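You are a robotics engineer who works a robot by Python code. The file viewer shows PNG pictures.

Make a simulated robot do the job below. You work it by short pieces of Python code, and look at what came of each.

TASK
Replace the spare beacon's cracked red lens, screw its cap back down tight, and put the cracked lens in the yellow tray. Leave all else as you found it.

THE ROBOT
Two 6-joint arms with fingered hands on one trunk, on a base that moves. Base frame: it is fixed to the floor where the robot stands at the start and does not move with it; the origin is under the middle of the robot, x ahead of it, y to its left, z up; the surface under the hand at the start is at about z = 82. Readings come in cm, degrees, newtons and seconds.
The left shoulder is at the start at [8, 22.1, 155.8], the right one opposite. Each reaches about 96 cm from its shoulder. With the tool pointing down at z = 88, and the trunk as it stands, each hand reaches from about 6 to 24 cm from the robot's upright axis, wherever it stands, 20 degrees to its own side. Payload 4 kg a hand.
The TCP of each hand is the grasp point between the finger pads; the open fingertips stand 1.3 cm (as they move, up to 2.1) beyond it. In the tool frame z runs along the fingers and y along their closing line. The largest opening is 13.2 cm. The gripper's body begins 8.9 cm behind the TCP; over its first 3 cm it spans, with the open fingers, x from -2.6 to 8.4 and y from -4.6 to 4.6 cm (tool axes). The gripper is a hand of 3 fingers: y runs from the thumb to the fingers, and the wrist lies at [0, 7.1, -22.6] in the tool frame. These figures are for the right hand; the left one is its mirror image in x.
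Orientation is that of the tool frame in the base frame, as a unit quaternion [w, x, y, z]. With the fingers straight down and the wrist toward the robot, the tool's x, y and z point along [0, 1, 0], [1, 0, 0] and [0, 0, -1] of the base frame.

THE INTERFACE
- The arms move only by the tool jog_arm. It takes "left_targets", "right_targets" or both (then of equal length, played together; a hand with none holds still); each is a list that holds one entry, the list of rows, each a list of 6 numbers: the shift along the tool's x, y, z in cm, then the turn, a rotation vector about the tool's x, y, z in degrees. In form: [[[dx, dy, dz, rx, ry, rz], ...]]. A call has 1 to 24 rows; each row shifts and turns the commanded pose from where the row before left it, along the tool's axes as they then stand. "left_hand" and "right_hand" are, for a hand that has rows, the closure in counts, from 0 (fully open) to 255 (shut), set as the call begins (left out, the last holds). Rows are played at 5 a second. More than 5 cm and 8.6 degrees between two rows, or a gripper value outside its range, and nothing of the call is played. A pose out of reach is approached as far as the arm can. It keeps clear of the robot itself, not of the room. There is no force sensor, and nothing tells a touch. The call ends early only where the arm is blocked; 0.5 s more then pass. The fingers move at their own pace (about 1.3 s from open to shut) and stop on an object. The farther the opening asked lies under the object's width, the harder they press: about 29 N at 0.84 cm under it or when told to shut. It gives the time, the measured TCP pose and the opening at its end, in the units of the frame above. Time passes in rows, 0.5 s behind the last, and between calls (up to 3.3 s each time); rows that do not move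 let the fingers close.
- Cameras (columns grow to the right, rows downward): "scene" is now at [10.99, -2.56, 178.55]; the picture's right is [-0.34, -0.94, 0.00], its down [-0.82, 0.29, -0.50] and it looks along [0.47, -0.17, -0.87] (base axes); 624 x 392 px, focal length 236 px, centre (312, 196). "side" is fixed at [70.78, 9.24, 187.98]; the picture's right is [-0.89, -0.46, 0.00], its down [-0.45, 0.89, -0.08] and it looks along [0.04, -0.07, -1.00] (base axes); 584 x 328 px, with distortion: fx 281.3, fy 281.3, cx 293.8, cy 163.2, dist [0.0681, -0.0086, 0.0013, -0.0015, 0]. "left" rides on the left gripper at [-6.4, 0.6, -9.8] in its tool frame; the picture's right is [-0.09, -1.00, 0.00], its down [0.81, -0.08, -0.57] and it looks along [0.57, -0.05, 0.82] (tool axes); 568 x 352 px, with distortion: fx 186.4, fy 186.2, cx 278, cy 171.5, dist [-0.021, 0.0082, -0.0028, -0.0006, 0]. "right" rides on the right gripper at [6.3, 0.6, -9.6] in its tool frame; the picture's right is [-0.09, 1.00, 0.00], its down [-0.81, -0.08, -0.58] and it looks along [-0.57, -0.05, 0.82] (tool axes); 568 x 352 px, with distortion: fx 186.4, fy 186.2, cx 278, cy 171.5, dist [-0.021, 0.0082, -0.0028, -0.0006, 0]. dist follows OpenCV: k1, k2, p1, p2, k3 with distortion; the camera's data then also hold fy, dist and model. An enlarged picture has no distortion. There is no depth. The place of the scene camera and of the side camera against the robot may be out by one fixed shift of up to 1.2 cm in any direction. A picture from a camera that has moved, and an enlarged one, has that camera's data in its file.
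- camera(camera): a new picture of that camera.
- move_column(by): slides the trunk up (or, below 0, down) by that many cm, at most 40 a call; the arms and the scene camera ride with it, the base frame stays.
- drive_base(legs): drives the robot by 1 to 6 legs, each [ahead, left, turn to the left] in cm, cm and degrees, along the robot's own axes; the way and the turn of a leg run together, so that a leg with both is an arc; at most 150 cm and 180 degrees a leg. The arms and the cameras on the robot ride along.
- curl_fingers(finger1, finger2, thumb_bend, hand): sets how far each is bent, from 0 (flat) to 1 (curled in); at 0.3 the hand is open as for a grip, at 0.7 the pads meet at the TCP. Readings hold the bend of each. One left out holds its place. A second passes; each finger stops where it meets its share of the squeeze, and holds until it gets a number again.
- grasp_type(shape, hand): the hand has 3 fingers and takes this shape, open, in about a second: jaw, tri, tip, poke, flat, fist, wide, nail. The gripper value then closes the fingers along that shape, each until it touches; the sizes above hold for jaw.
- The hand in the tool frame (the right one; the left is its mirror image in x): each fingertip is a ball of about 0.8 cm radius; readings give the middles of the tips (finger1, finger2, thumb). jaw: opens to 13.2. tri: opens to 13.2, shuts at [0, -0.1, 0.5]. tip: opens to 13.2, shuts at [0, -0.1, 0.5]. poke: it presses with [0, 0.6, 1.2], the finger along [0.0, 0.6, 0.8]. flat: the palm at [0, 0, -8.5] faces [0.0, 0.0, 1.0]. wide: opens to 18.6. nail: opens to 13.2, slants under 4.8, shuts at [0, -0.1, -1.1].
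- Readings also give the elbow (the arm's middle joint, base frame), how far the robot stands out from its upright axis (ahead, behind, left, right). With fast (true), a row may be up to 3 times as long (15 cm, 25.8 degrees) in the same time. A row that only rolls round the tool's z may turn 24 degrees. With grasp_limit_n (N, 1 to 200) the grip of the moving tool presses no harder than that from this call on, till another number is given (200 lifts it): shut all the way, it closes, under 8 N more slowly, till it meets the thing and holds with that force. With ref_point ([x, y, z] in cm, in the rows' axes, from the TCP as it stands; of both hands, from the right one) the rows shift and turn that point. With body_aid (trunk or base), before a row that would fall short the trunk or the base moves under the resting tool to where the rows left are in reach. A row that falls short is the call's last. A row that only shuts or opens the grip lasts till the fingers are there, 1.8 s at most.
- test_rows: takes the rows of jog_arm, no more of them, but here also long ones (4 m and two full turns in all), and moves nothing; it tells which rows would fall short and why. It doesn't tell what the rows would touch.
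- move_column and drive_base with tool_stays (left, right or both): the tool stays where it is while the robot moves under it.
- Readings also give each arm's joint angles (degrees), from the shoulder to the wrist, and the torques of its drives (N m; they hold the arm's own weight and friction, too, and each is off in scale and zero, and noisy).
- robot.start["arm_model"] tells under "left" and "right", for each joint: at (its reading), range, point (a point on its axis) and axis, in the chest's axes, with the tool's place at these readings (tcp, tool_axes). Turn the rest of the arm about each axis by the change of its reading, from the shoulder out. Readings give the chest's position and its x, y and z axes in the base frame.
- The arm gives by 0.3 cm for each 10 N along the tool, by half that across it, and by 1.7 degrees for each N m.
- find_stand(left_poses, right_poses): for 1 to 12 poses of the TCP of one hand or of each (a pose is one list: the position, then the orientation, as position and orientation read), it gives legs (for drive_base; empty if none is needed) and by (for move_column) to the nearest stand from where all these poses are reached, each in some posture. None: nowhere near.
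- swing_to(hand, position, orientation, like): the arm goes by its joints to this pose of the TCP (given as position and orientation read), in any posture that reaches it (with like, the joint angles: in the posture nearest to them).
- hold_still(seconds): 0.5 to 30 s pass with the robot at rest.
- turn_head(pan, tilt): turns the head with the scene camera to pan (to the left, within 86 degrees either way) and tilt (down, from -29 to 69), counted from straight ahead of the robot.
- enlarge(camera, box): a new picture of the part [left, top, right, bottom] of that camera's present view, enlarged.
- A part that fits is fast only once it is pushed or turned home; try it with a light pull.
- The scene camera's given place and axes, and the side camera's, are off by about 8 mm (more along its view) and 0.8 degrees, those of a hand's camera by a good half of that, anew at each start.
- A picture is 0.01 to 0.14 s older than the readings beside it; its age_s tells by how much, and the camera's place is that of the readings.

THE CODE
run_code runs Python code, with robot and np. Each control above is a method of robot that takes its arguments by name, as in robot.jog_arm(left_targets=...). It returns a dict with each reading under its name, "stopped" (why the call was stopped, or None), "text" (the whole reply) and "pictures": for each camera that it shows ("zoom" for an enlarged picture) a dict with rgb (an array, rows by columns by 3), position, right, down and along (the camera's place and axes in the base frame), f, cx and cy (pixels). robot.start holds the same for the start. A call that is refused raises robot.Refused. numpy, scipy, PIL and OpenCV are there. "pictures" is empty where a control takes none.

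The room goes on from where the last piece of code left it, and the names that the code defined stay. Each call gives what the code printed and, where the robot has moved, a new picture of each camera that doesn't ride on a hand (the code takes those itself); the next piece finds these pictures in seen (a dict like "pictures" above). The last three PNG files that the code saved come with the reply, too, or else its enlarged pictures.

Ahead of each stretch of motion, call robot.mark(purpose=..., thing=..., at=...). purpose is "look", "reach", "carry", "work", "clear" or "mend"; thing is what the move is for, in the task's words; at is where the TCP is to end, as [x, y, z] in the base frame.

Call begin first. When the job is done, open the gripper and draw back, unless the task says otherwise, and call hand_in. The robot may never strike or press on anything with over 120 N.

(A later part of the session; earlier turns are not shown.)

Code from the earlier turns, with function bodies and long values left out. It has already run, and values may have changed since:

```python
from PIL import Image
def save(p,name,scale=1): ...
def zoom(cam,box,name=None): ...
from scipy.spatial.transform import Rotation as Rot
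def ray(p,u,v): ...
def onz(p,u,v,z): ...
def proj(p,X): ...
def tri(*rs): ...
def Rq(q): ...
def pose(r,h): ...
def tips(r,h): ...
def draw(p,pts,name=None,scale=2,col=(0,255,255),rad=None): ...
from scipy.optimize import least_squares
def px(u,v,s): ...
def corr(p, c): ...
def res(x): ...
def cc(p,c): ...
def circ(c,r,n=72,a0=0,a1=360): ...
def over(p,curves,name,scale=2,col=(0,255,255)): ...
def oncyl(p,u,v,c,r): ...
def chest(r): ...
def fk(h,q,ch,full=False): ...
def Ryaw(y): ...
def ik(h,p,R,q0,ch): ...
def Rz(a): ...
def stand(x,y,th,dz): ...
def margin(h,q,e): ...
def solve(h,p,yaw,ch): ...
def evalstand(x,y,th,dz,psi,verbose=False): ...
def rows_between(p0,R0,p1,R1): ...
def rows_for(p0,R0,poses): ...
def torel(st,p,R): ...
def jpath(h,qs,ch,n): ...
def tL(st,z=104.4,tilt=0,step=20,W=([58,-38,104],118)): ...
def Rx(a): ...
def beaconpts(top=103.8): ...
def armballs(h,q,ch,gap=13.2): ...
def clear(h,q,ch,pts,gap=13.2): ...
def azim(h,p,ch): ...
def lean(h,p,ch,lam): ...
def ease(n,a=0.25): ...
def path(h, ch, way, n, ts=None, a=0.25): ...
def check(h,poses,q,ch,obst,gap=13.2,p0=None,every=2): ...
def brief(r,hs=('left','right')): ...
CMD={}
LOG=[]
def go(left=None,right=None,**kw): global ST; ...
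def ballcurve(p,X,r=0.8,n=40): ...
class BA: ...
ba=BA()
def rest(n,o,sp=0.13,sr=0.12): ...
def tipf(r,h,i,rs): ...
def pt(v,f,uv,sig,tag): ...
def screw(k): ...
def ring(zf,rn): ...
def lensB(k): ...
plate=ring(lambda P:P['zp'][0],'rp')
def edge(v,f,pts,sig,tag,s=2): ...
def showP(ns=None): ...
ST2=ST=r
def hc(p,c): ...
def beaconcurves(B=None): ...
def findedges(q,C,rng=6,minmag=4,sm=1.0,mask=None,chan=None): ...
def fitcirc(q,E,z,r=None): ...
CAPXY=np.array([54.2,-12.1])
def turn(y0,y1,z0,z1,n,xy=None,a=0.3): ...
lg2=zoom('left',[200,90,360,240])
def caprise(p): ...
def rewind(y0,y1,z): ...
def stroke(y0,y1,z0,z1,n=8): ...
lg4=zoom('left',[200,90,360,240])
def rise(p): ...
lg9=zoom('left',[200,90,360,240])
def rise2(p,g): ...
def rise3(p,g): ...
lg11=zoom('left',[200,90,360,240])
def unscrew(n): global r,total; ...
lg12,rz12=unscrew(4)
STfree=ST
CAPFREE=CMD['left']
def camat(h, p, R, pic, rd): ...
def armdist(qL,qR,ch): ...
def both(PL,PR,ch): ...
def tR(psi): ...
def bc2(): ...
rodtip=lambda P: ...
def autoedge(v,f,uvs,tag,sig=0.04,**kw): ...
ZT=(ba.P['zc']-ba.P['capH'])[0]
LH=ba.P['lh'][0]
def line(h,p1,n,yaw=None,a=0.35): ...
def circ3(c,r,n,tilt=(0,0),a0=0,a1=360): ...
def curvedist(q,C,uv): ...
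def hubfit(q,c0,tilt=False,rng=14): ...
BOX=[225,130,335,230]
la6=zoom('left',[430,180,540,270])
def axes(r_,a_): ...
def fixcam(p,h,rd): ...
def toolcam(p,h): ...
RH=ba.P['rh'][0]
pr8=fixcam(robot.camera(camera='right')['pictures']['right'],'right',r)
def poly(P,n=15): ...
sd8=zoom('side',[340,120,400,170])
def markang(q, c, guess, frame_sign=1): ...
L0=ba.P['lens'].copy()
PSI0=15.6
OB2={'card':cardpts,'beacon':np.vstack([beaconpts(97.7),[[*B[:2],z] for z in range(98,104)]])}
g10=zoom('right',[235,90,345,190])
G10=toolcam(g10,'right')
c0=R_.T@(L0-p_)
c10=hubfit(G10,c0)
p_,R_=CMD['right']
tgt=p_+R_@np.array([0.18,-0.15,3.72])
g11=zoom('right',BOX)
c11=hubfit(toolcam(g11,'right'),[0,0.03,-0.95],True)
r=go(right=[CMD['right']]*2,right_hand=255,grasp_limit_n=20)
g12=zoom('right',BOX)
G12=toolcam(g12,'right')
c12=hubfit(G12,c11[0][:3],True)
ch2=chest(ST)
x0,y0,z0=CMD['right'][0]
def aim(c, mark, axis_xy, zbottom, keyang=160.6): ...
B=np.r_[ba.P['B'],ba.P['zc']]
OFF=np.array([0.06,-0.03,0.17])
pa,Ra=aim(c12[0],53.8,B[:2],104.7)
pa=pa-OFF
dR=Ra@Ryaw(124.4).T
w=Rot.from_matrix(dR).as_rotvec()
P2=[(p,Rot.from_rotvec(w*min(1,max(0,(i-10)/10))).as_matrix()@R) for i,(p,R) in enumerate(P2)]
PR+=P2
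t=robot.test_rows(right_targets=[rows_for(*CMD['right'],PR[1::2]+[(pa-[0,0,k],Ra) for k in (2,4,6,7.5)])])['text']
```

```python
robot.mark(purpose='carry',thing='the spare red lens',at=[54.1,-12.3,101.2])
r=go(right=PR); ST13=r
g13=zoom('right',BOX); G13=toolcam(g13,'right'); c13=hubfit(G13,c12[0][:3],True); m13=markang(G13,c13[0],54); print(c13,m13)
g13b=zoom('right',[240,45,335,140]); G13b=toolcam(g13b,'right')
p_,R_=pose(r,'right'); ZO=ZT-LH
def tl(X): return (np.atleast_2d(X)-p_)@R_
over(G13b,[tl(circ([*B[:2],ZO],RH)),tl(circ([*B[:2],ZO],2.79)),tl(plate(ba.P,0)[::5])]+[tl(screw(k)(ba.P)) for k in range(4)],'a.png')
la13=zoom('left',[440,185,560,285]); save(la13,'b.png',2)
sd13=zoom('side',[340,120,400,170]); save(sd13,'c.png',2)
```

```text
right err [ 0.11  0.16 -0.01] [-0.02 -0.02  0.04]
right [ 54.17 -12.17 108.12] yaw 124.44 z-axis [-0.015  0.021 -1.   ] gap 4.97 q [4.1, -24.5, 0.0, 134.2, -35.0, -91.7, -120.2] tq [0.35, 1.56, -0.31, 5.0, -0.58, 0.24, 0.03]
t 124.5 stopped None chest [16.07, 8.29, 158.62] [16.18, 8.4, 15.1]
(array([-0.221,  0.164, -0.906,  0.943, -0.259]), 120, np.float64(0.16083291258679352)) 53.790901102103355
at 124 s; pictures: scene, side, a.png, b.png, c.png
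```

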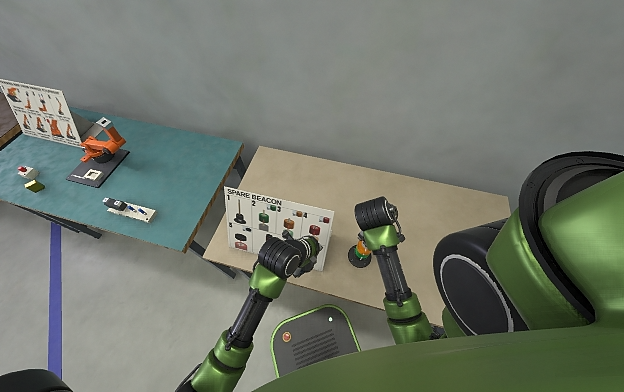

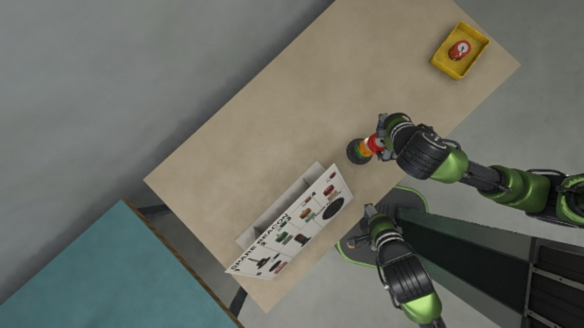

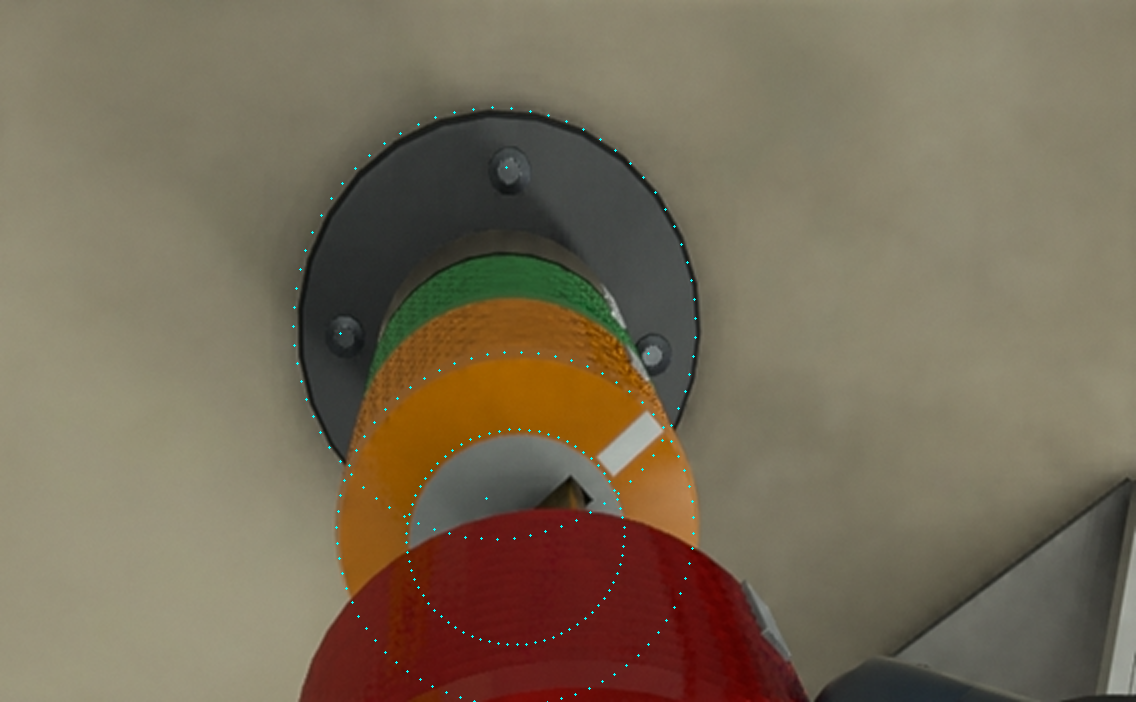

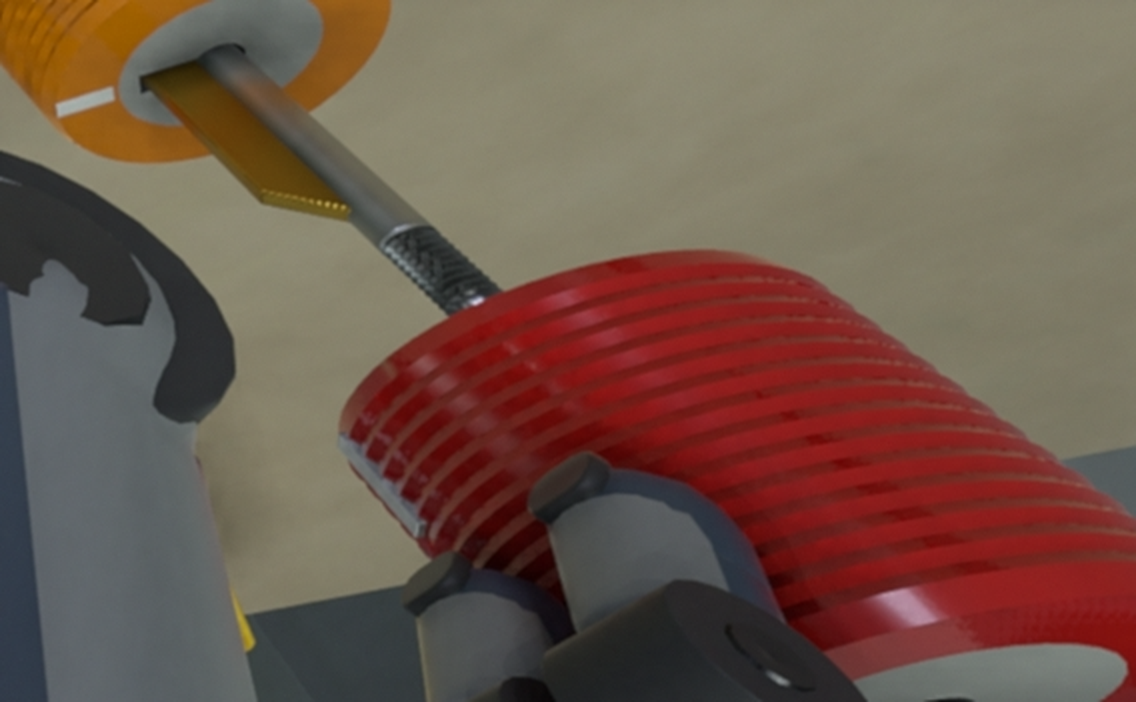

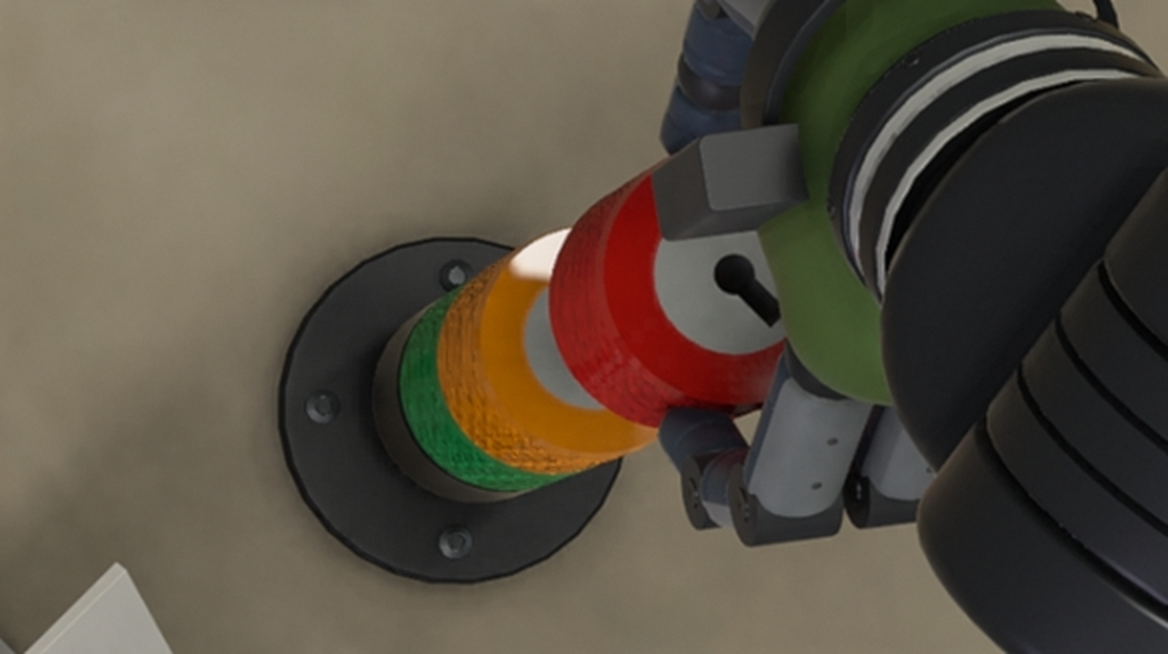

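```python
def beacon_in_tool(G,p_,R_,use_top=True):
    # fit a shift (world axes) and small turn of the tool so that the beacon's features match
    def T(X,x): 
        R=Rot.from_rotvec(np.radians([x[3],x[4],x[5]])).as_matrix()@R_; return (np.atleast_2d(X)-(p_+x[:3]))@R
    x=np.zeros(6)
    feats=[(circ([*B[:2],ZO],RH,361),circ([*B[:2],ZO],RH,40,150,290),[0,0,1]),
           (circ([*B[:2],ZO-LH],2.80,361),circ([*B[:2],ZO-LH],2.80,30,185,265),[1,0,0])]
    scr={2:px(509,170,2),3:px(344,336,2),1:px(653,354,2)}
    for rg in (6,3):
        Es=[findedges(G,T(C2,x),rng=rg,minmag=6,chan=ch) for C,C2,ch in feats]
        def f(x):
            r=[curvedist(G,T(C,x),E)/(s_*np.sqrt(len(E)/6)) for (C,_,_),E,s_ in zip(feats,Es,(0.4,1.0))]
            r+=[(proj(G,T(screw(k)(ba.P),x))[0]-uv)/0.8 for k,uv in scr.items()]
            r.append(x/[.15,.15,.15,.2,.2,.2]); return np.concatenate(r)
        s=least_squares(f,x,loss='soft_l1'); x=s.x
    print('fit',x,s.cost,[len(E) for E in Es]); return p_+x[:3],Rot.from_rotvec(np.radians(x[3:])).as_matrix()@R_
pT,RT=beacon_in_tool(G13b,p_,R_)
c=c13[0]; Rl=Rot.from_rotvec(np.radians([c[3],c[4],0])).as_matrix(); bot=c[:3]+Rl@[0,0,LH]
print('top',pT+RT@c[:3],'bottom',pT+RT@bot,'axis',RT@Rl[:,2],'rod',B[:2])
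E=findedges(G13b,circ3(bot,2.79,40,c[3:],-50,50),rng=5,minmag=5); print('bottom edge resid px',np.median(curvedist(G13b,circ3(bot,2.79,361,c[3:]),E)),curvedist(G13b,circ3(bot,2.79,361,c[3:]),E)[::5])
SD13=hc(sd13,'side'); zt=(pT+RT@c[:3])[2]
print('side: hole',onz(SD13,*px(734,274,2),zt),'rod tip',onz(hc(sd8,'side'),*px(662,306,2),103.36))
mk=RT@Rl@[np.cos(np.radians(m13)),np.sin(np.radians(m13)),0]; print('mark world',np.degrees(np.arctan2(mk[1],mk[0])))
Gw_=dict(G13b); Gw_['position']=pT+RT@G13b['position']
for k in ('right','down','along'): Gw_[k]=RT@G13b[k]
print('orange mark',markang(Gw_,np.r_[B[:2],ZO],161))
over(Gw_,[circ([*B[:2],ZO],RH),circ([*B[:2],ZO],2.79),circ3(bot,2.79,72,c[3:])@RT.T+pT]+[screw(k)(ba.P)[None] for k in range(4)],'a.png')
```

```text
fit [-0.037 -0.012 -0.128 -0.151 -0.126 -0.077] 4.259077851885927 [37, 30]
top [ 54.235 -11.939 108.901] bottom [ 54.237 -11.907 104.377] axis [ 0.     0.007 -1.   ] rod [ 54.191 -12.097]
bottom edge resid px 0.3163339500211031 [ 2.389  1.399  0.267 -0.294  0.092 -0.333  0.298  1.098]
side: hole [ 54.227 -12.018 108.901] rod tip [ 54.224 -12.122 103.36 ]
mark world 160.57109155349653
orange mark 161.92532555493375
at 124 s; pictures: a.png
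```

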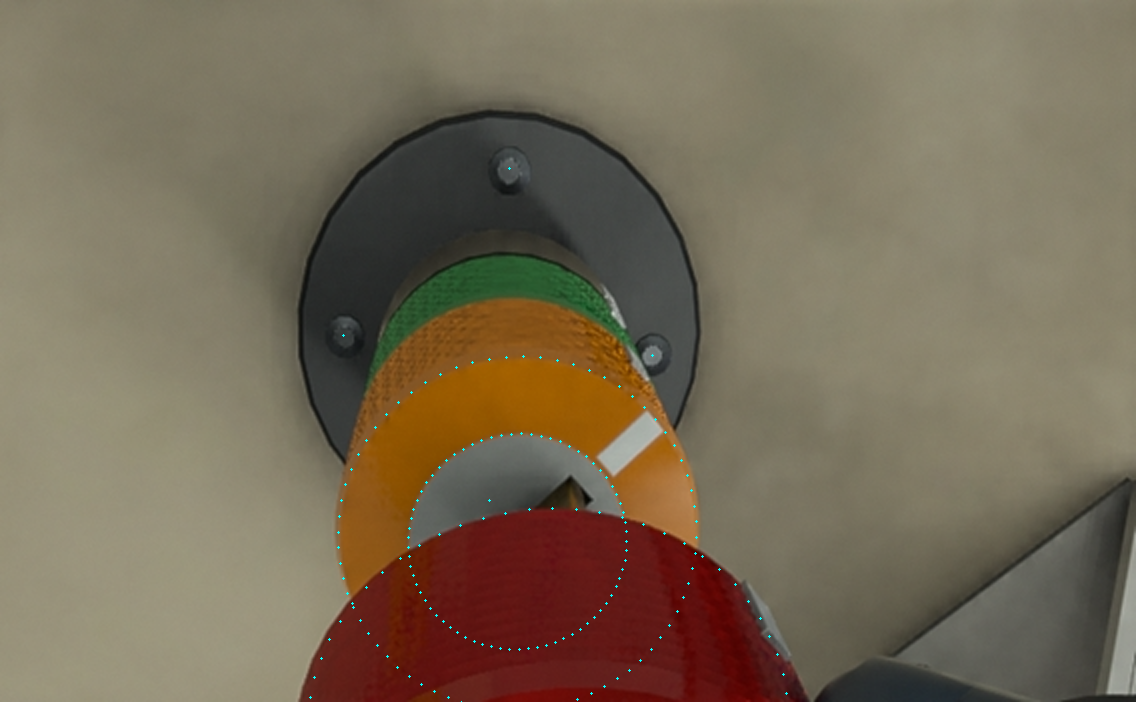

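```python
pc,Rc=CMD['right']
dRot=Rot.from_rotvec(np.radians([-0.3,0,0.3])).as_matrix()
print('axis after',dRot@RT@Rl[:,2])
botw=RT@bot; shift=np.array([-0.03,-0.16,-0.65])-(dRot@botw-botw)
r=go(right=line('right',pc+shift,2,yaw=dRot@Rc)); ST14=r
def measure():
    global p_,R_
    g=zoom('right',BOX); G=toolcam(g,'right'); cc_=hubfit(G,c13[0][:3],True)[0]; m=markang(G,cc_,54)
    gb=zoom('right',[240,45,335,140]); Gb=toolcam(gb,'right'); p_,R_=pose(ST,'right')
    Rl=Rot.from_rotvec(np.radians([cc_[3],cc_[4],0])).as_matrix(); bot=cc_[:3]+Rl@[0,0,LH]
    def T(X,x): 
        R=Rot.from_rotvec(np.radians(x[3:])).as_matrix()@R_; return (np.atleast_2d(X)-(p_+x[:3]))@R
    x=np.zeros(6); im=np.asarray(gb['rgb'],float)
    feats=[(circ([*B[:2],ZO],RH,361),circ([*B[:2],ZO],RH,40,165,275),[0,0,1]),(circ([*B[:2],ZO-LH],2.80,361),circ([*B[:2],ZO-LH],2.80,30,185,265),[1,0,0]),(circ([*B[:2],82.3],5.05,361),circ([*B[:2],82.3],5.05,50,120,310),None)]
    for rg in (6,3):
        Es=[findedges(Gb,T(C2,x),rng=rg,minmag=6,chan=ch) for C,C2,ch in feats]
        def f(x):
            r=[curvedist(Gb,T(C,x),E)/(s_*np.sqrt(len(E)/6)) for (C,_,_),E,s_ in zip(feats,Es,(0.4,1.0,1.0))]
            r.append(x/[.15,.15,.15,.2,.2,.2]); return np.concatenate(r)
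        x=least_squares(f,x,loss='soft_l1').x
    pT=p_+x[:3]; RT=Rot.from_rotvec(np.radians(x[3:])).as_matrix()@R_
    print('in hand',cc_,m,'fit',x); print('bottom-rod',(pT+RT@bot)-np.r_[B[:2],103.36],'axis',RT@Rl[:,2])
    over(Gb,[T(C[::5],x) for C,_,_ in feats]+[circ3(bot,2.79,72,cc_[3:])],'a.png')
    return cc_,pT,RT
c14,pT14,RT14=measure()
sd14=zoom('side',[340,120,400,170]); SD14=hc(sd14,'side'); zt=(pT14+RT14@c14[:3])[2]
over(SD14,[circ([54.224,-12.122,zt],RH),circ([54.224,-12.122,zt],0.44,16)],'b.png')
```

```text
axis after [ 0.     0.002 -1.   ]
right err [0.06 0.07 0.09] [ 0.28 -0.02 -0.26]
right [ 54.09 -12.4  107.57] yaw 124.44 z-axis [-0.015  0.021 -1.   ] gap 4.97 q [4.6, -24.9, 0.0, 133.5, -34.8, -90.5, -119.9] tq [-0.6, 1.39, -0.49, 5.52, -0.75, 0.11, 0.17]
t 125.3 stopped None chest [16.06, 8.29, 158.62] [16.18, 8.4, 15.1]
in hand [-0.221  0.165 -0.904  1.131 -0.338] 53.930196355982574 fit [-0.059  0.025  0.001 -0.306  0.092  0.001]
bottom-rod [-0.058 -0.02   0.593] axis [-0.     0.002 -1.   ]
at 125 s; pictures: scene, side, a.png, b.png
```

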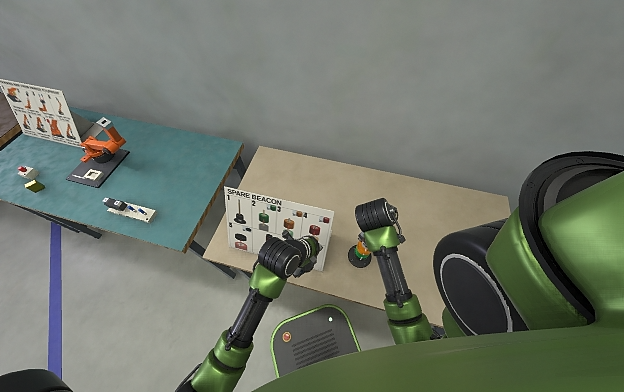

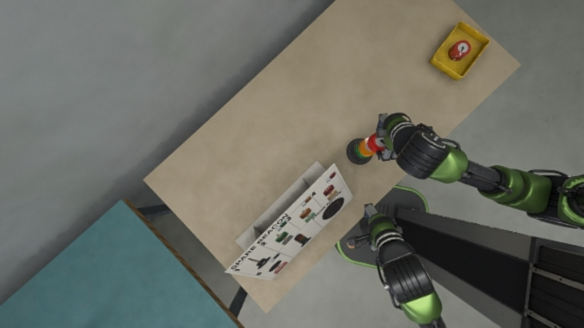

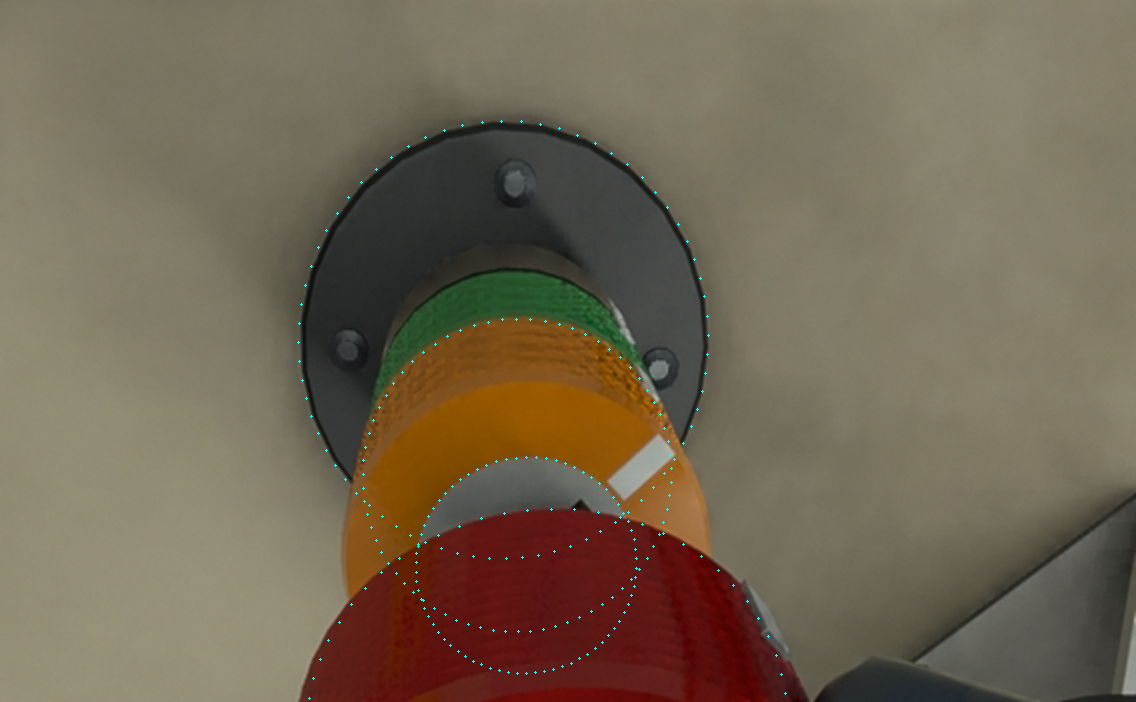

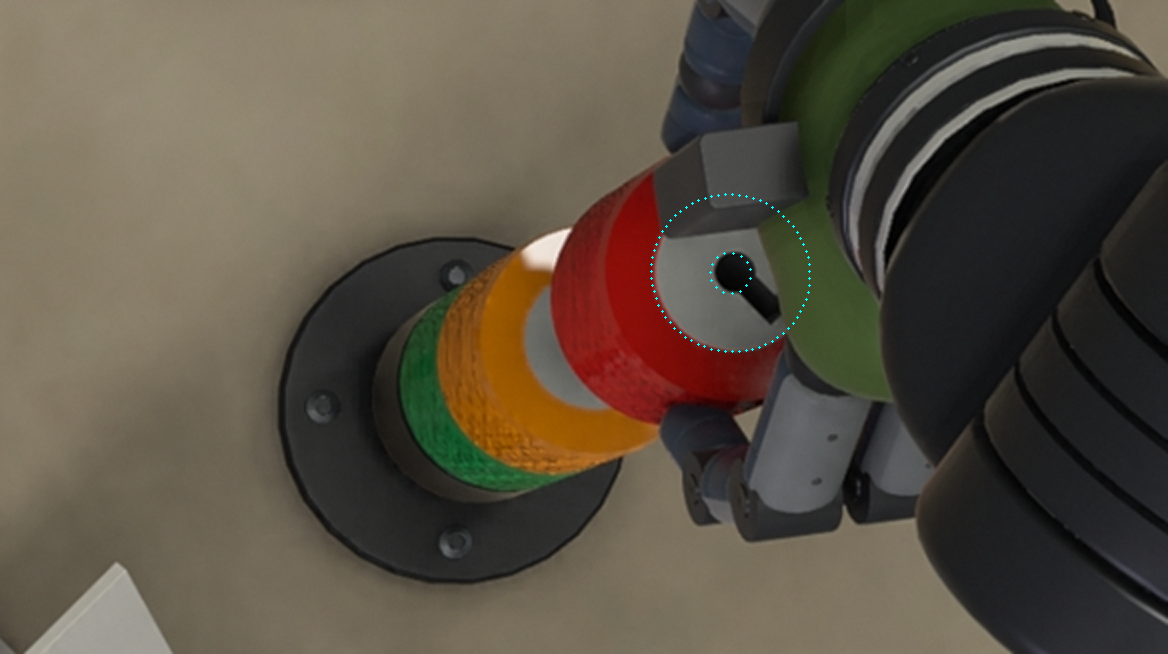

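```python
pc,Rc=CMD['right']
r=go(right=[(pc+[0.055,0.025,-0.15],Rc)]+[(pc+[0.055,0.025,-d],Rc) for d in (0.4,0.65,0.9,1.2,1.5)])
g15=zoom('right',BOX); c15=hubfit(toolcam(g15,'right'),c14[:3],True); print(c15)
la15=zoom('left',[440,185,560,285]); save(la15,'a.png',1)
ok=abs(c15[0][2]-c14[2])<0.06 and r['right_joint torques'][3]>4 and r['right_position'][2]-CMD['right'][0][2]<0.35
print(ok)
if ok:
    pc,Rc=CMD['right']
    r=go(right=[(pc+[0,0,-d],Rc) for d in (0.4,0.8,1.15,1.5,1.85,2.2,2.5)])
    g16=zoom('right',BOX); c16=hubfit(toolcam(g16,'right'),c14[:3],True); print(c16,markang(toolcam(g16,'right'),c16[0],54))
    la16=zoom('left',[420,170,540,270]); save(la16,'b.png',2); save(g16,'c.png',1)
```

```text
right err [ 0.13 -0.01  0.2 ] [ 0.28 -0.01 -0.37]
right [ 54.22 -12.45 106.18] yaw 124.33 z-axis [-0.015  0.021 -1.   ] gap 4.97 q [4.7, -25.3, 0.0, 131.3, -34.8, -88.4, -118.5] tq [0.52, 0.05, -0.13, 5.45, -0.67, 0.15, 0.09]
t 126.9 stopped None chest [16.07, 8.29, 158.62] [16.18, 8.4, 15.1]
(array([-0.214,  0.165, -0.914,  1.155, -0.349]), 120, np.float64(0.1601129388522011))
True
right err [ 0.2  -0.01  0.11] [ 0.31 -0.12 -0.26]
right [ 54.29 -12.45 103.59] yaw 124.44 z-axis [-0.013  0.021 -1.   ] gap 4.95 q [4.9, -25.9, 0.0, 127.4, -34.8, -84.4, -116.1] tq [0.42, -0.92, 0.0, 4.95, -1.18, -0.16, -0.13]
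t 128.7 stopped None chest [16.02, 8.44, 158.5] [16.18, 8.41, 15.1]
(array([-0.227,  0.161, -0.908,  1.084, -1.002]), 120, np.float64(0.1870555289187083)) 53.89608263291736
at 129 s; pictures: scene, side, a.png, b.png, c.png
```

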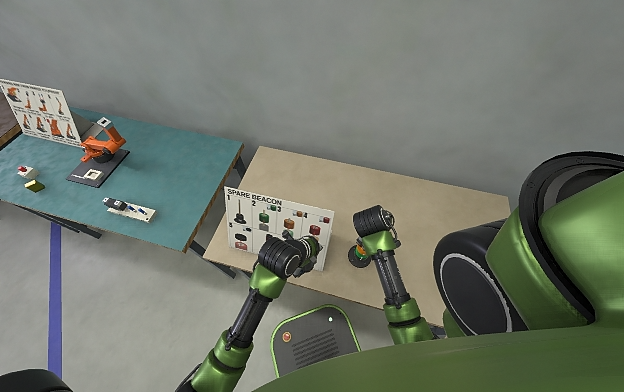

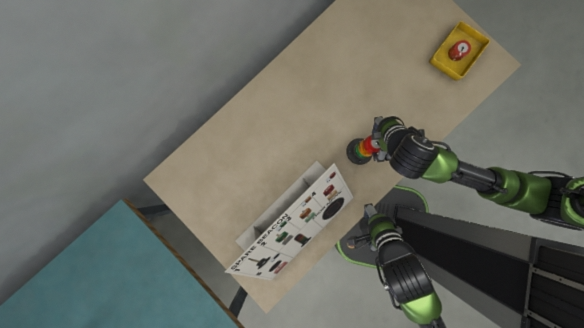

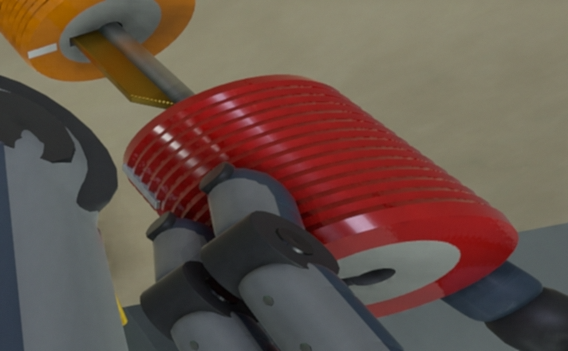

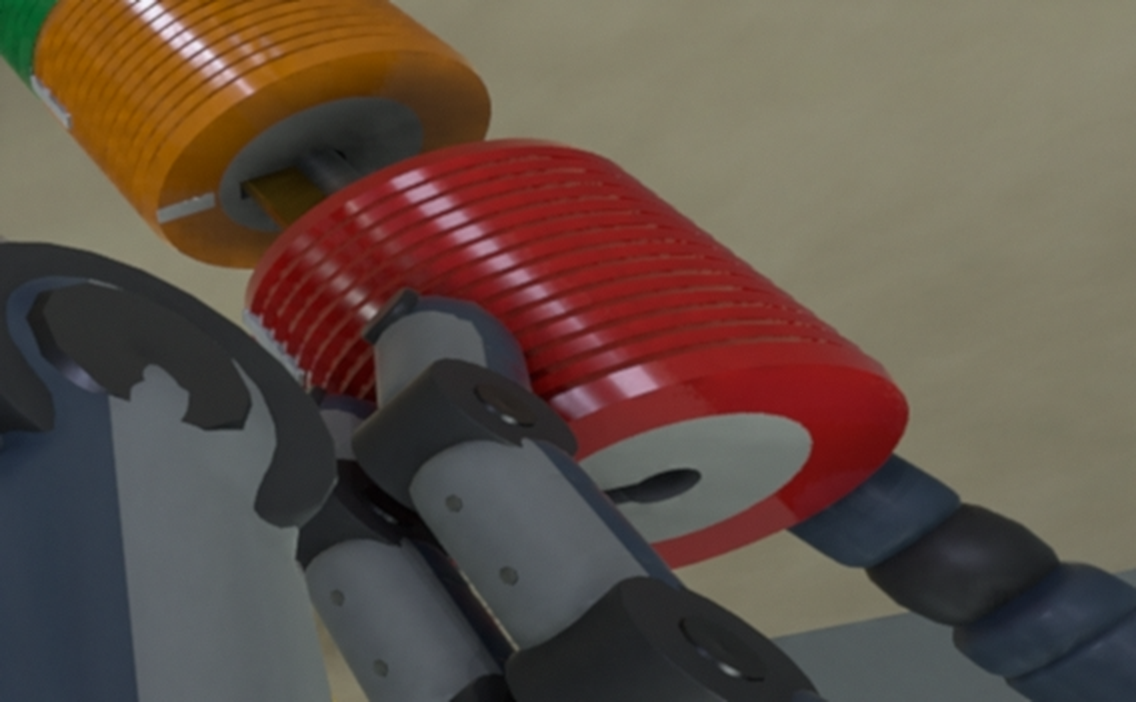

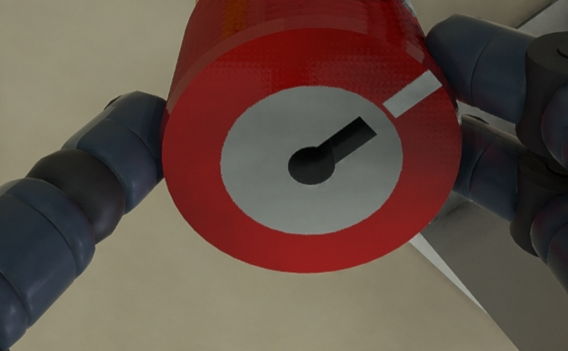

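```python
pc,Rc=CMD['right']
r=go(right=[(pc+[-0.1*min(1,d/0.8),0.02,-d],Rc) for d in (0.4,0.9,1.4,1.8,2.1,2.35,2.55)]); ST17=r
g17=zoom('right',BOX); c17=hubfit(toolcam(g17,'right'),c14[:3],True); print(c17,markang(toolcam(g17,'right'),c17[0],54))
la17=zoom('left',[430,180,540,270]); Image.fromarray(np.vstack([la6['rgb'],la17['rgb']]).astype(np.uint8)).resize((1136,1408)).save('a.png'); save(g17,'b.png',2)
```

```text
right err [ 0.2  -0.03  0.25] [ 0.17 -0.05 -0.37]
right [ 54.19 -12.45 101.18] yaw 124.33 z-axis [-0.014  0.019 -1.   ] gap 4.97 q [4.5, -26.2, 0.0, 123.6, -35.4, -81.4, -113.4] tq [-0.3, -0.71, -0.53, 4.0, -0.58, -0.06, 0.12]
t 130.3 stopped None chest [15.99, 8.42, 158.51] [16.18, 8.4, 15.1]
(array([-0.23 ,  0.158, -0.931,  1.088, -0.24 ]), 120, np.float64(0.15902727770420888)) 53.79881614960964
at 130 s; pictures: scene, side, a.png, b.png
```

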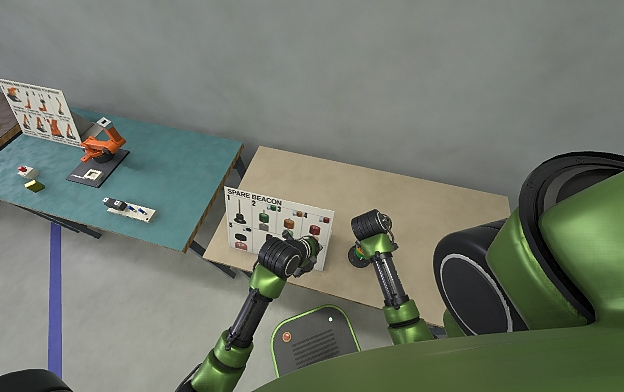

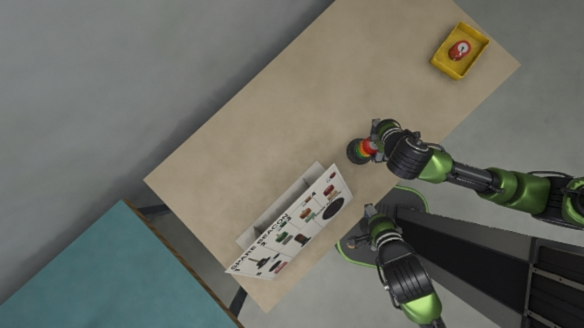

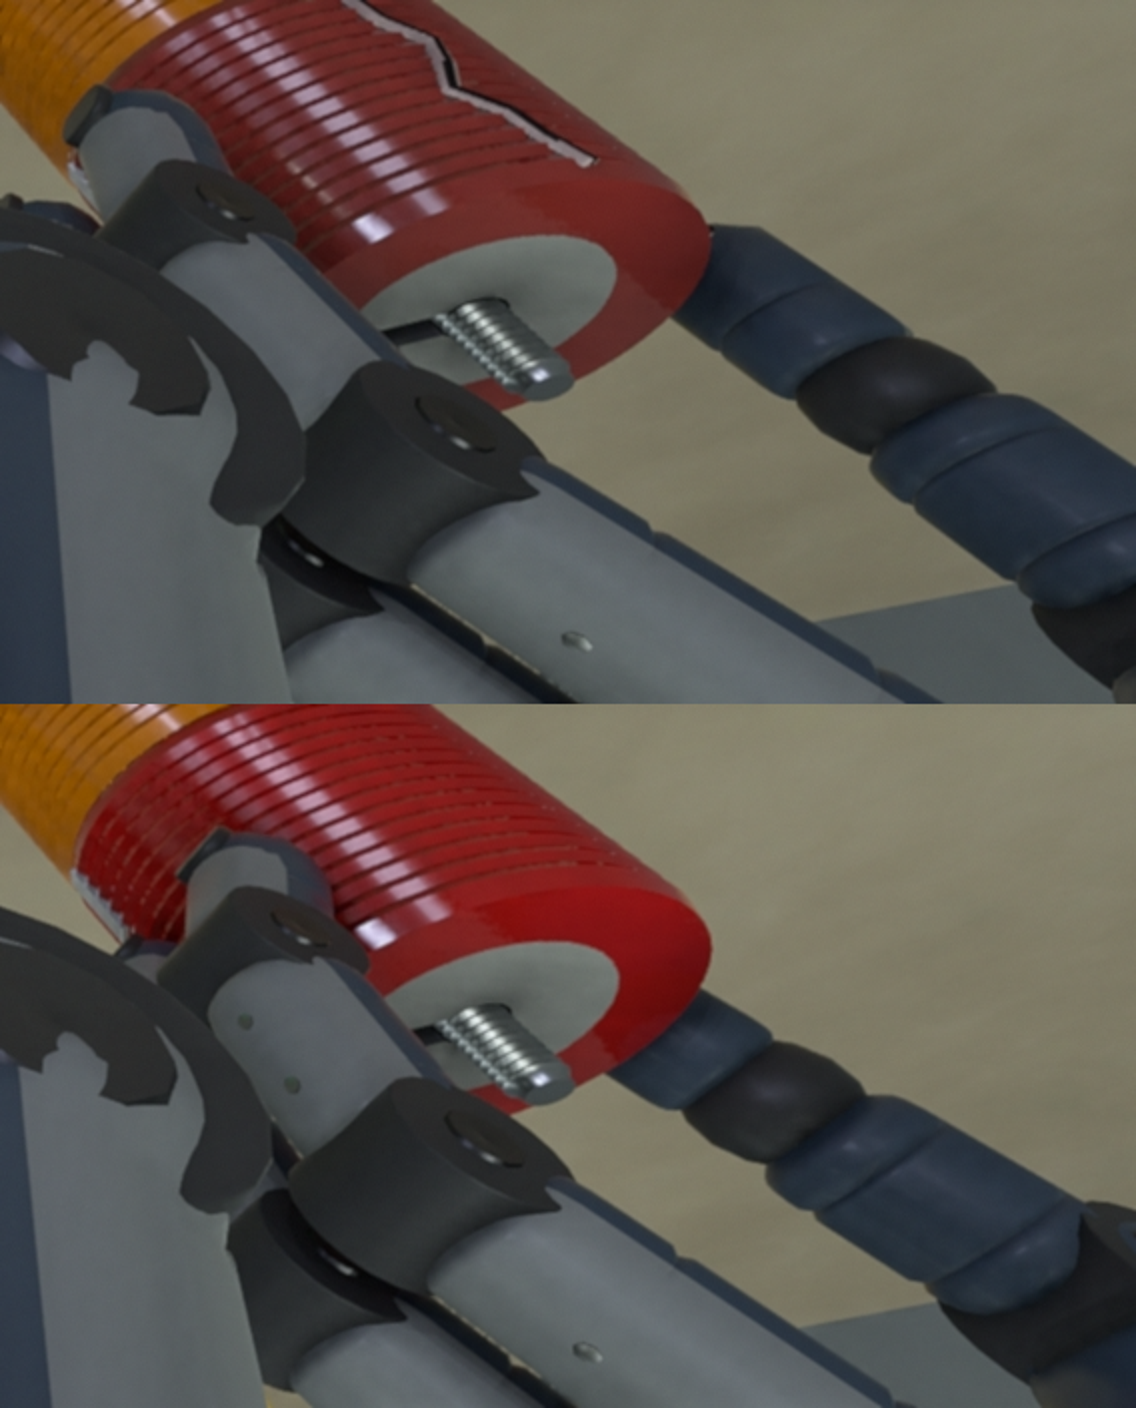

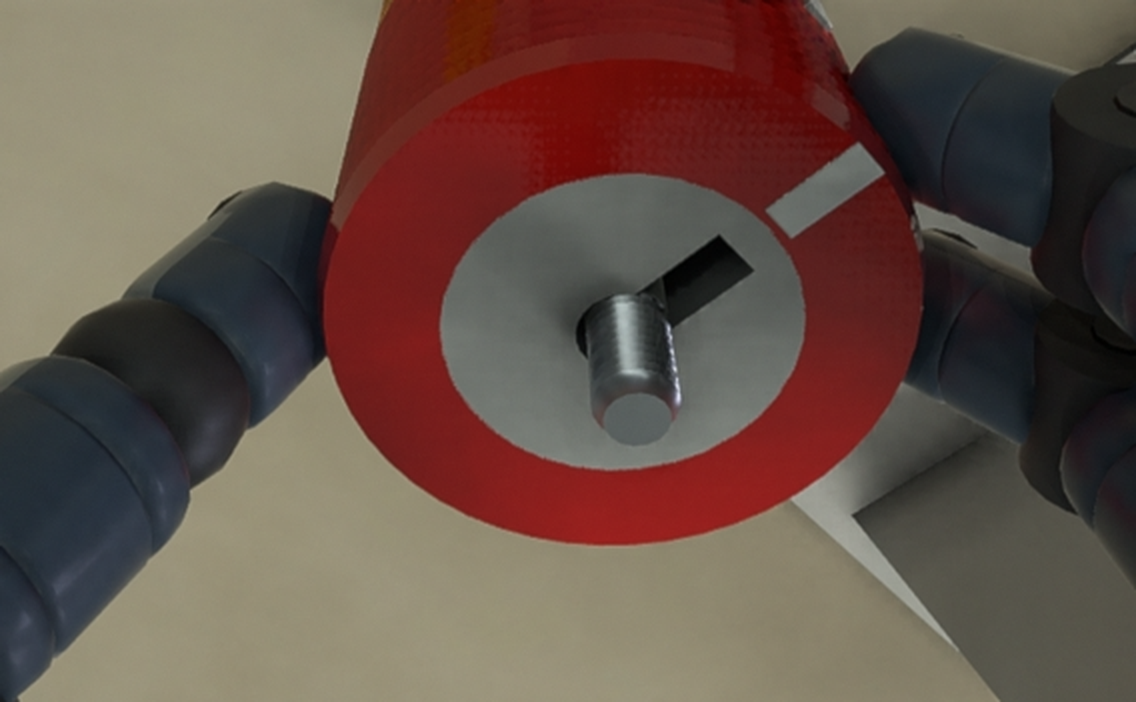

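```python
print(ST['left_fingertips'],ST['left_finger_gap'],ST['left_bend']); print(STfree['left_fingertips'],STfree['left_finger_gap'])
for x in LOG[-16:]: print(x['t'],x['left_fingertips'],x['left_finger_gap'])
lcap=zoom('left',[200,90,360,240])
Image.fromarray(np.vstack([lg12['rgb'],lcap['rgb']]).astype(np.uint8)).resize((1136,1408)).save('a.png')
```

```text
[[-1.24, 2.76, 0.5], [1.23, 2.71, 0.5], [0.01, -2.58, 0.19]] 4.09 [0.58, 0.59, 0.58]
[[-1.18, 3.04, 0.52], [1.23, 3.01, 0.47], [0.06, -3.15, 0.32]] 4.55
89.3 [[-1.19, 4.51, 0.57], [1.15, 4.47, 0.45], [0.02, -4.57, 0.51]] 7.46
93.1 [[-1.18, 3.04, 0.52], [1.23, 3.01, 0.47], [0.06, -3.15, 0.32]] 4.55
98.0 [[-1.18, 3.04, 0.52], [1.23, 3.01, 0.47], [0.06, -3.15, 0.32]] 4.54
99.6 [[-1.18, 3.04, 0.52], [1.23, 3.01, 0.47], [0.06, -3.15, 0.32]] 4.54
101.0 [[-1.18, 2.7, 0.57], [1.27, 2.75, 0.36], [-0.07, -2.68, 0.24]] 4.09
106.3 [[-1.24, 2.76, 0.5], [1.23, 2.71, 0.5], [0.01, -2.58, 0.19]] 4.05
108.0 [[-1.24, 2.76, 0.5], [1.23, 2.71, 0.5], [0.01, -2.58, 0.19]] 4.05
110.4 [[-1.24, 2.76, 0.5], [1.23, 2.71, 0.5], [0.01, -2.58, 0.19]] 4.05
114.6 [[-1.24, 2.76, 0.5], [1.23, 2.71, 0.5], [0.01, -2.58, 0.19]] 4.03
116.1 [[-1.24, 2.76, 0.5], [1.23, 2.71, 0.5], [0.01, -2.58, 0.19]] 4.03
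118.4 [[-1.24, 2.76, 0.5], [1.23, 2.71, 0.5], [0.01, -2.58, 0.19]] 4.03
124.5 [[-1.24, 2.76, 0.5], [1.23, 2.71, 0.5], [0.01, -2.58, 0.19]] 4.09
125.3 [[-1.24, 2.76, 0.5], [1.23, 2.71, 0.5], [0.01, -2.58, 0.19]] 4.09
126.9 [[-1.24, 2.76, 0.5], [1.23, 2.71, 0.5], [0.01, -2.58, 0.19]] 4.09
128.7 [[-1.24, 2.76, 0.5], [1.23, 2.71, 0.5], [0.01, -2.58, 0.19]] 4.09
130.3 [[-1.24, 2.76, 0.5], [1.23, 2.71, 0.5], [0.01, -2.58, 0.19]] 4.09
at 130 s; pictures: a.png
```

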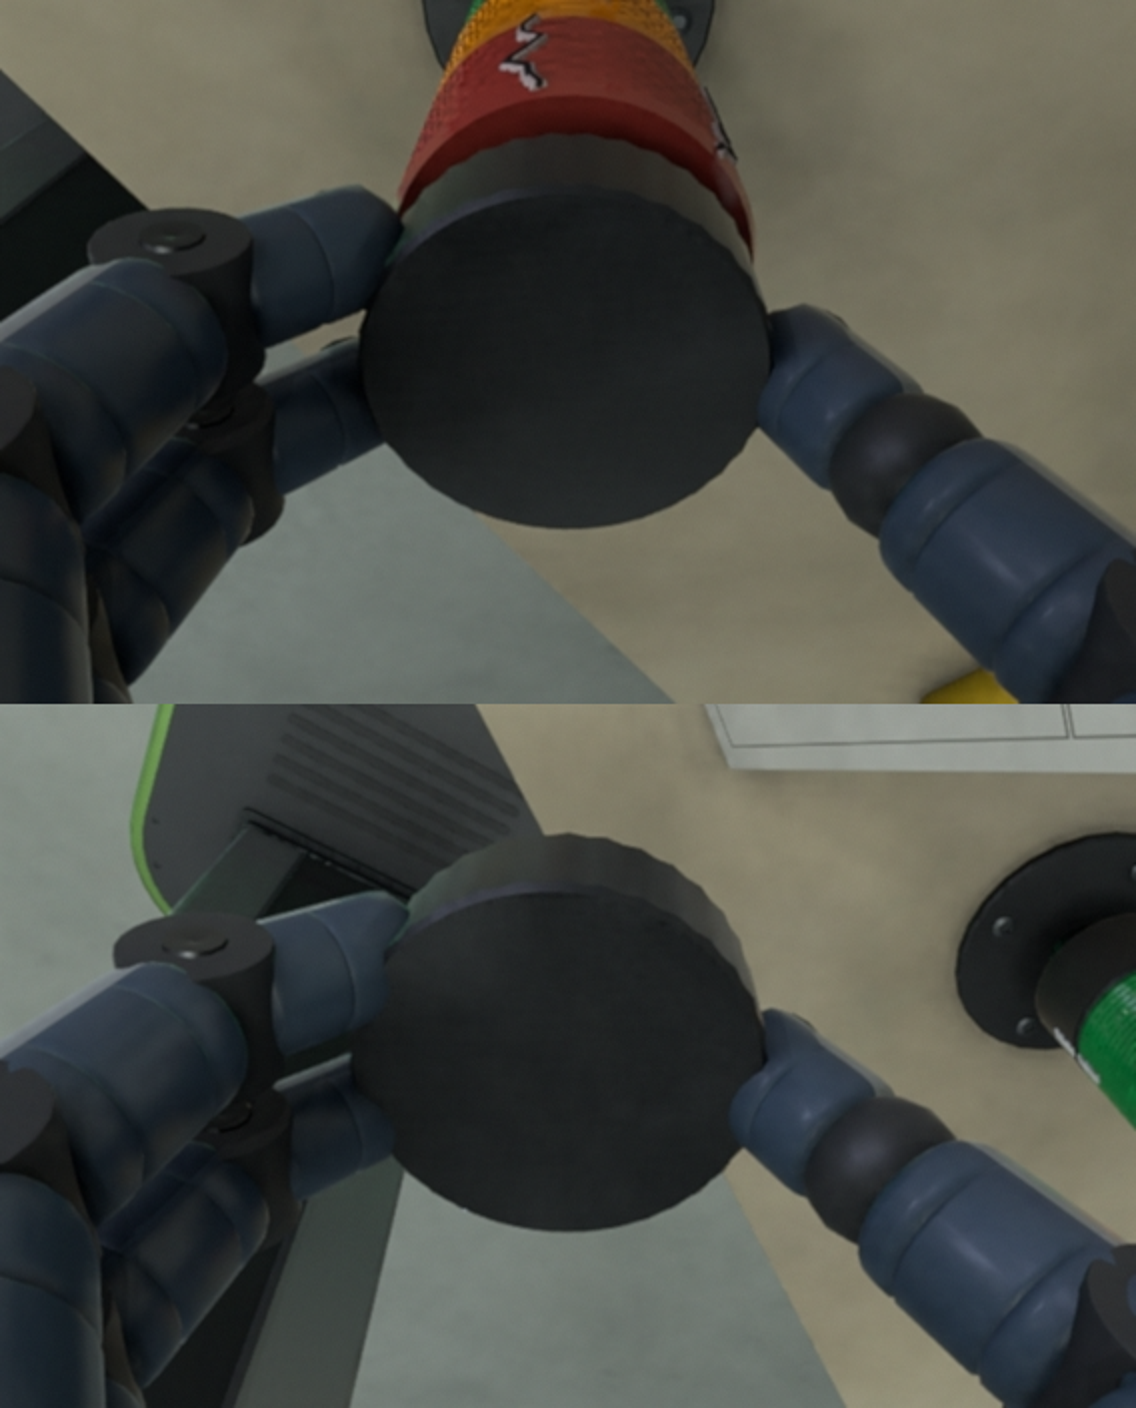

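```python
def capfit(p,c0=(0,0,-0.3),name=None):
    G=toolcam(p,'left'); x=np.r_[c0,0,0].astype(float)
    # tool x points away from the camera; far top edge, near bottom edge, near top (inner chamfer) edge
    def curves(x,n=361,part=False):
        Rm=Rot.from_rotvec(np.radians([x[3],x[4],0])); c=x[:3]
        spec=[(2.68,0.06,-55,60),(2.68,1.62,135,235),(2.58,0.0,135,235)]
        return [c+Rm.apply(circ([0,0,z],r,40 if part else n,*((a0,a1) if part else (a0-40,a1+40)))) for r,z,a0,a1 in spec]
    for rg in (7,3,2.5):
        Es=[findedges(G,C,rng=rg if i<2 else 2.5,minmag=m) for i,(C,m) in enumerate(zip(curves(x,part=True),(5,3,1.5)))]
        f=lambda x:np.concatenate([curvedist(G,C,E)*w for C,E,w in zip(curves(x)[:2],Es[:2],(1,1))])
        s=least_squares(f,x,loss='soft_l1',f_scale=0.5); x=s.x
    if name: over(G,curves(x,part=True),name)
    return x.round(3),np.std(s.fun).round(2),[len(E) for E in Es]
for n,p in (('lg2',lg2),('lg4',lg4),('lg9',lg9),('lg11',lg11),('lg12',lg12)): print(n,capfit(p))
print('now',capfit(lcap,name='a.png'))
```

```text
lg2 (array([-0.223,  0.049, -0.571, -0.047,  1.465]), np.float64(0.26), [40, 40, 4])
lg4 (array([-0.272, -0.004, -0.661,  0.314,  2.063]), np.float64(0.24), [40, 40, 1])
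lg9 (array([-0.339,  0.012, -0.649,  0.571,  4.271]), np.float64(0.13), [40, 40, 7])
lg11 (array([-0.017, -0.009, -0.347,  0.065,  0.148]), np.float64(0.25), [40, 40, 18])
lg12 (array([ 0.002,  0.051, -0.455,  0.651,  0.283]), np.float64(0.25), [40, 40, 17])
now (array([-0.048,  0.199, -0.468,  3.756,  0.448]), np.float64(0.25), [38, 36, 26])
at 130 s; pictures: a.png
```

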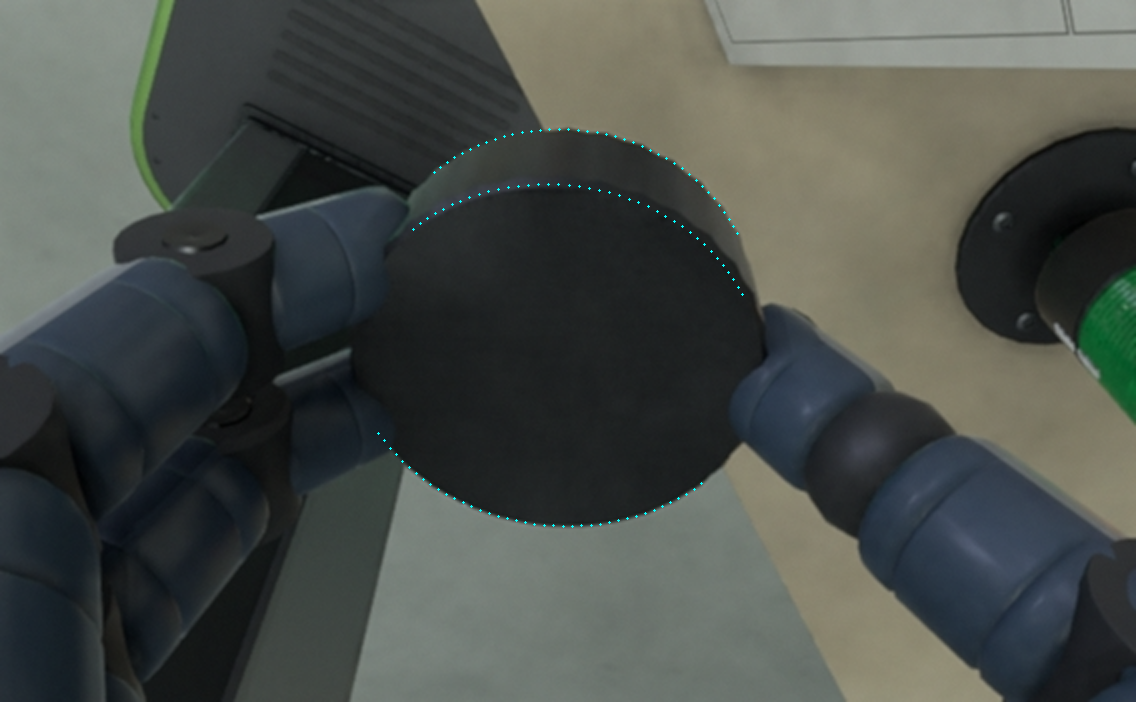

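```python
ch2=chest(ST)
def camworld(h,p,R,pic):
    G=toolcam(pic,h); o=dict(G); o['position']=p+R@G['position']
    for k in ('right','down','along'): o[k]=R@G[k]
    return o
for P_,y in (([57.6,-38.3,104.1],115.8),([57,-38,106],121),([58,-37,106.5],122),([59,-37,106],122),([56,-38,107],120)):
    q,e=solve('right',P_,y,ch2); c=camworld('right',np.array(P_,float),Ryaw(y),pr8)
    print(P_,y,q.round(),proj(c,[[B[0],B[1],z] for z in (102.2,104.4,106)]).round().tolist())
CAPC=np.array([-0.04,0.195,-0.45]); CAPR=Rot.from_rotvec(np.radians([3.4,0.2,0])).as_matrix()
CAPBOT=CAPC+CAPR@[0,0,1.7]
# where the cap's axis lay in the commanded frame while on the thread
print('threaded: cmd',CAPXY,'in hand',capfit(lg11)[0],'freed',capfit(lg12)[0],CAPFREE[0])
def capaim(xy,zb,yaw):
    R=Ryaw(yaw)@CAPR.T; return np.r_[xy,zb]-R@CAPBOT,R
for y in (119,20,10,0): 
    p,R=capaim(CAPXY,102.7,y); print(y,p,ik('left',p,R,[-62,30,0,60,20,-90,y+48],ch2))
```

```text
[57.6, -38.3, 104.1] 115.8 [  55.   -7.    0.  113.  -17.  -70. -155.] [[550.0, 208.0], [584.0, 227.0], [617.0, 245.0]]
[57, -38, 106] 121 [  56.   -8.    0.  117.  -12.  -71. -162.] [[498.0, 213.0], [519.0, 229.0], [538.0, 242.0]]
[58, -37, 106.5] 122 [  54.   -8.    0.  118.  -13.  -72. -161.] [[494.0, 204.0], [514.0, 219.0], [533.0, 232.0]]
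[59, -37, 106] 122 [  53.   -7.    0.  116.  -14.  -72. -160.] [[508.0, 201.0], [532.0, 217.0], [553.0, 230.0]]
[56, -38, 107] 120 [  57.   -9.    0.  120.  -12.  -73. -162.] [[485.0, 209.0], [503.0, 224.0], [519.0, 236.0]]
threaded: cmd [ 54.2 -12.1] in hand [-0.017 -0.009 -0.347  0.065  0.148] freed [ 0.002  0.051 -0.455  0.651  0.283] [ 54.2   -12.1   104.487]
119 [ 54.248 -12.266 103.939] (array([-64.127,  21.476,   0.   ,  77.826,   7.946, -63.523, 166.701]), np.float64(8.171241461241152e-14))
20 [ 54.029 -12.121 103.939] (array([ -60.063,   35.524,    0.   ,   55.108,   34.238, -105.06 ,   69.684]), np.float64(4.263256414560601e-14))
10 [ 54.028 -12.091 103.939] (array([ -60.51 ,   37.47 ,    0.   ,   51.721,   31.522, -109.026,   60.463]), np.float64(3.552713678800501e-14))
0 [ 54.032 -12.062 103.939] (array([ -61.079,   39.336,    0.   ,   48.421,   27.896, -112.441,   50.934]), np.float64(2.842170943040401e-14))
at 130 s; pictures: none, as the robot has not moved
```

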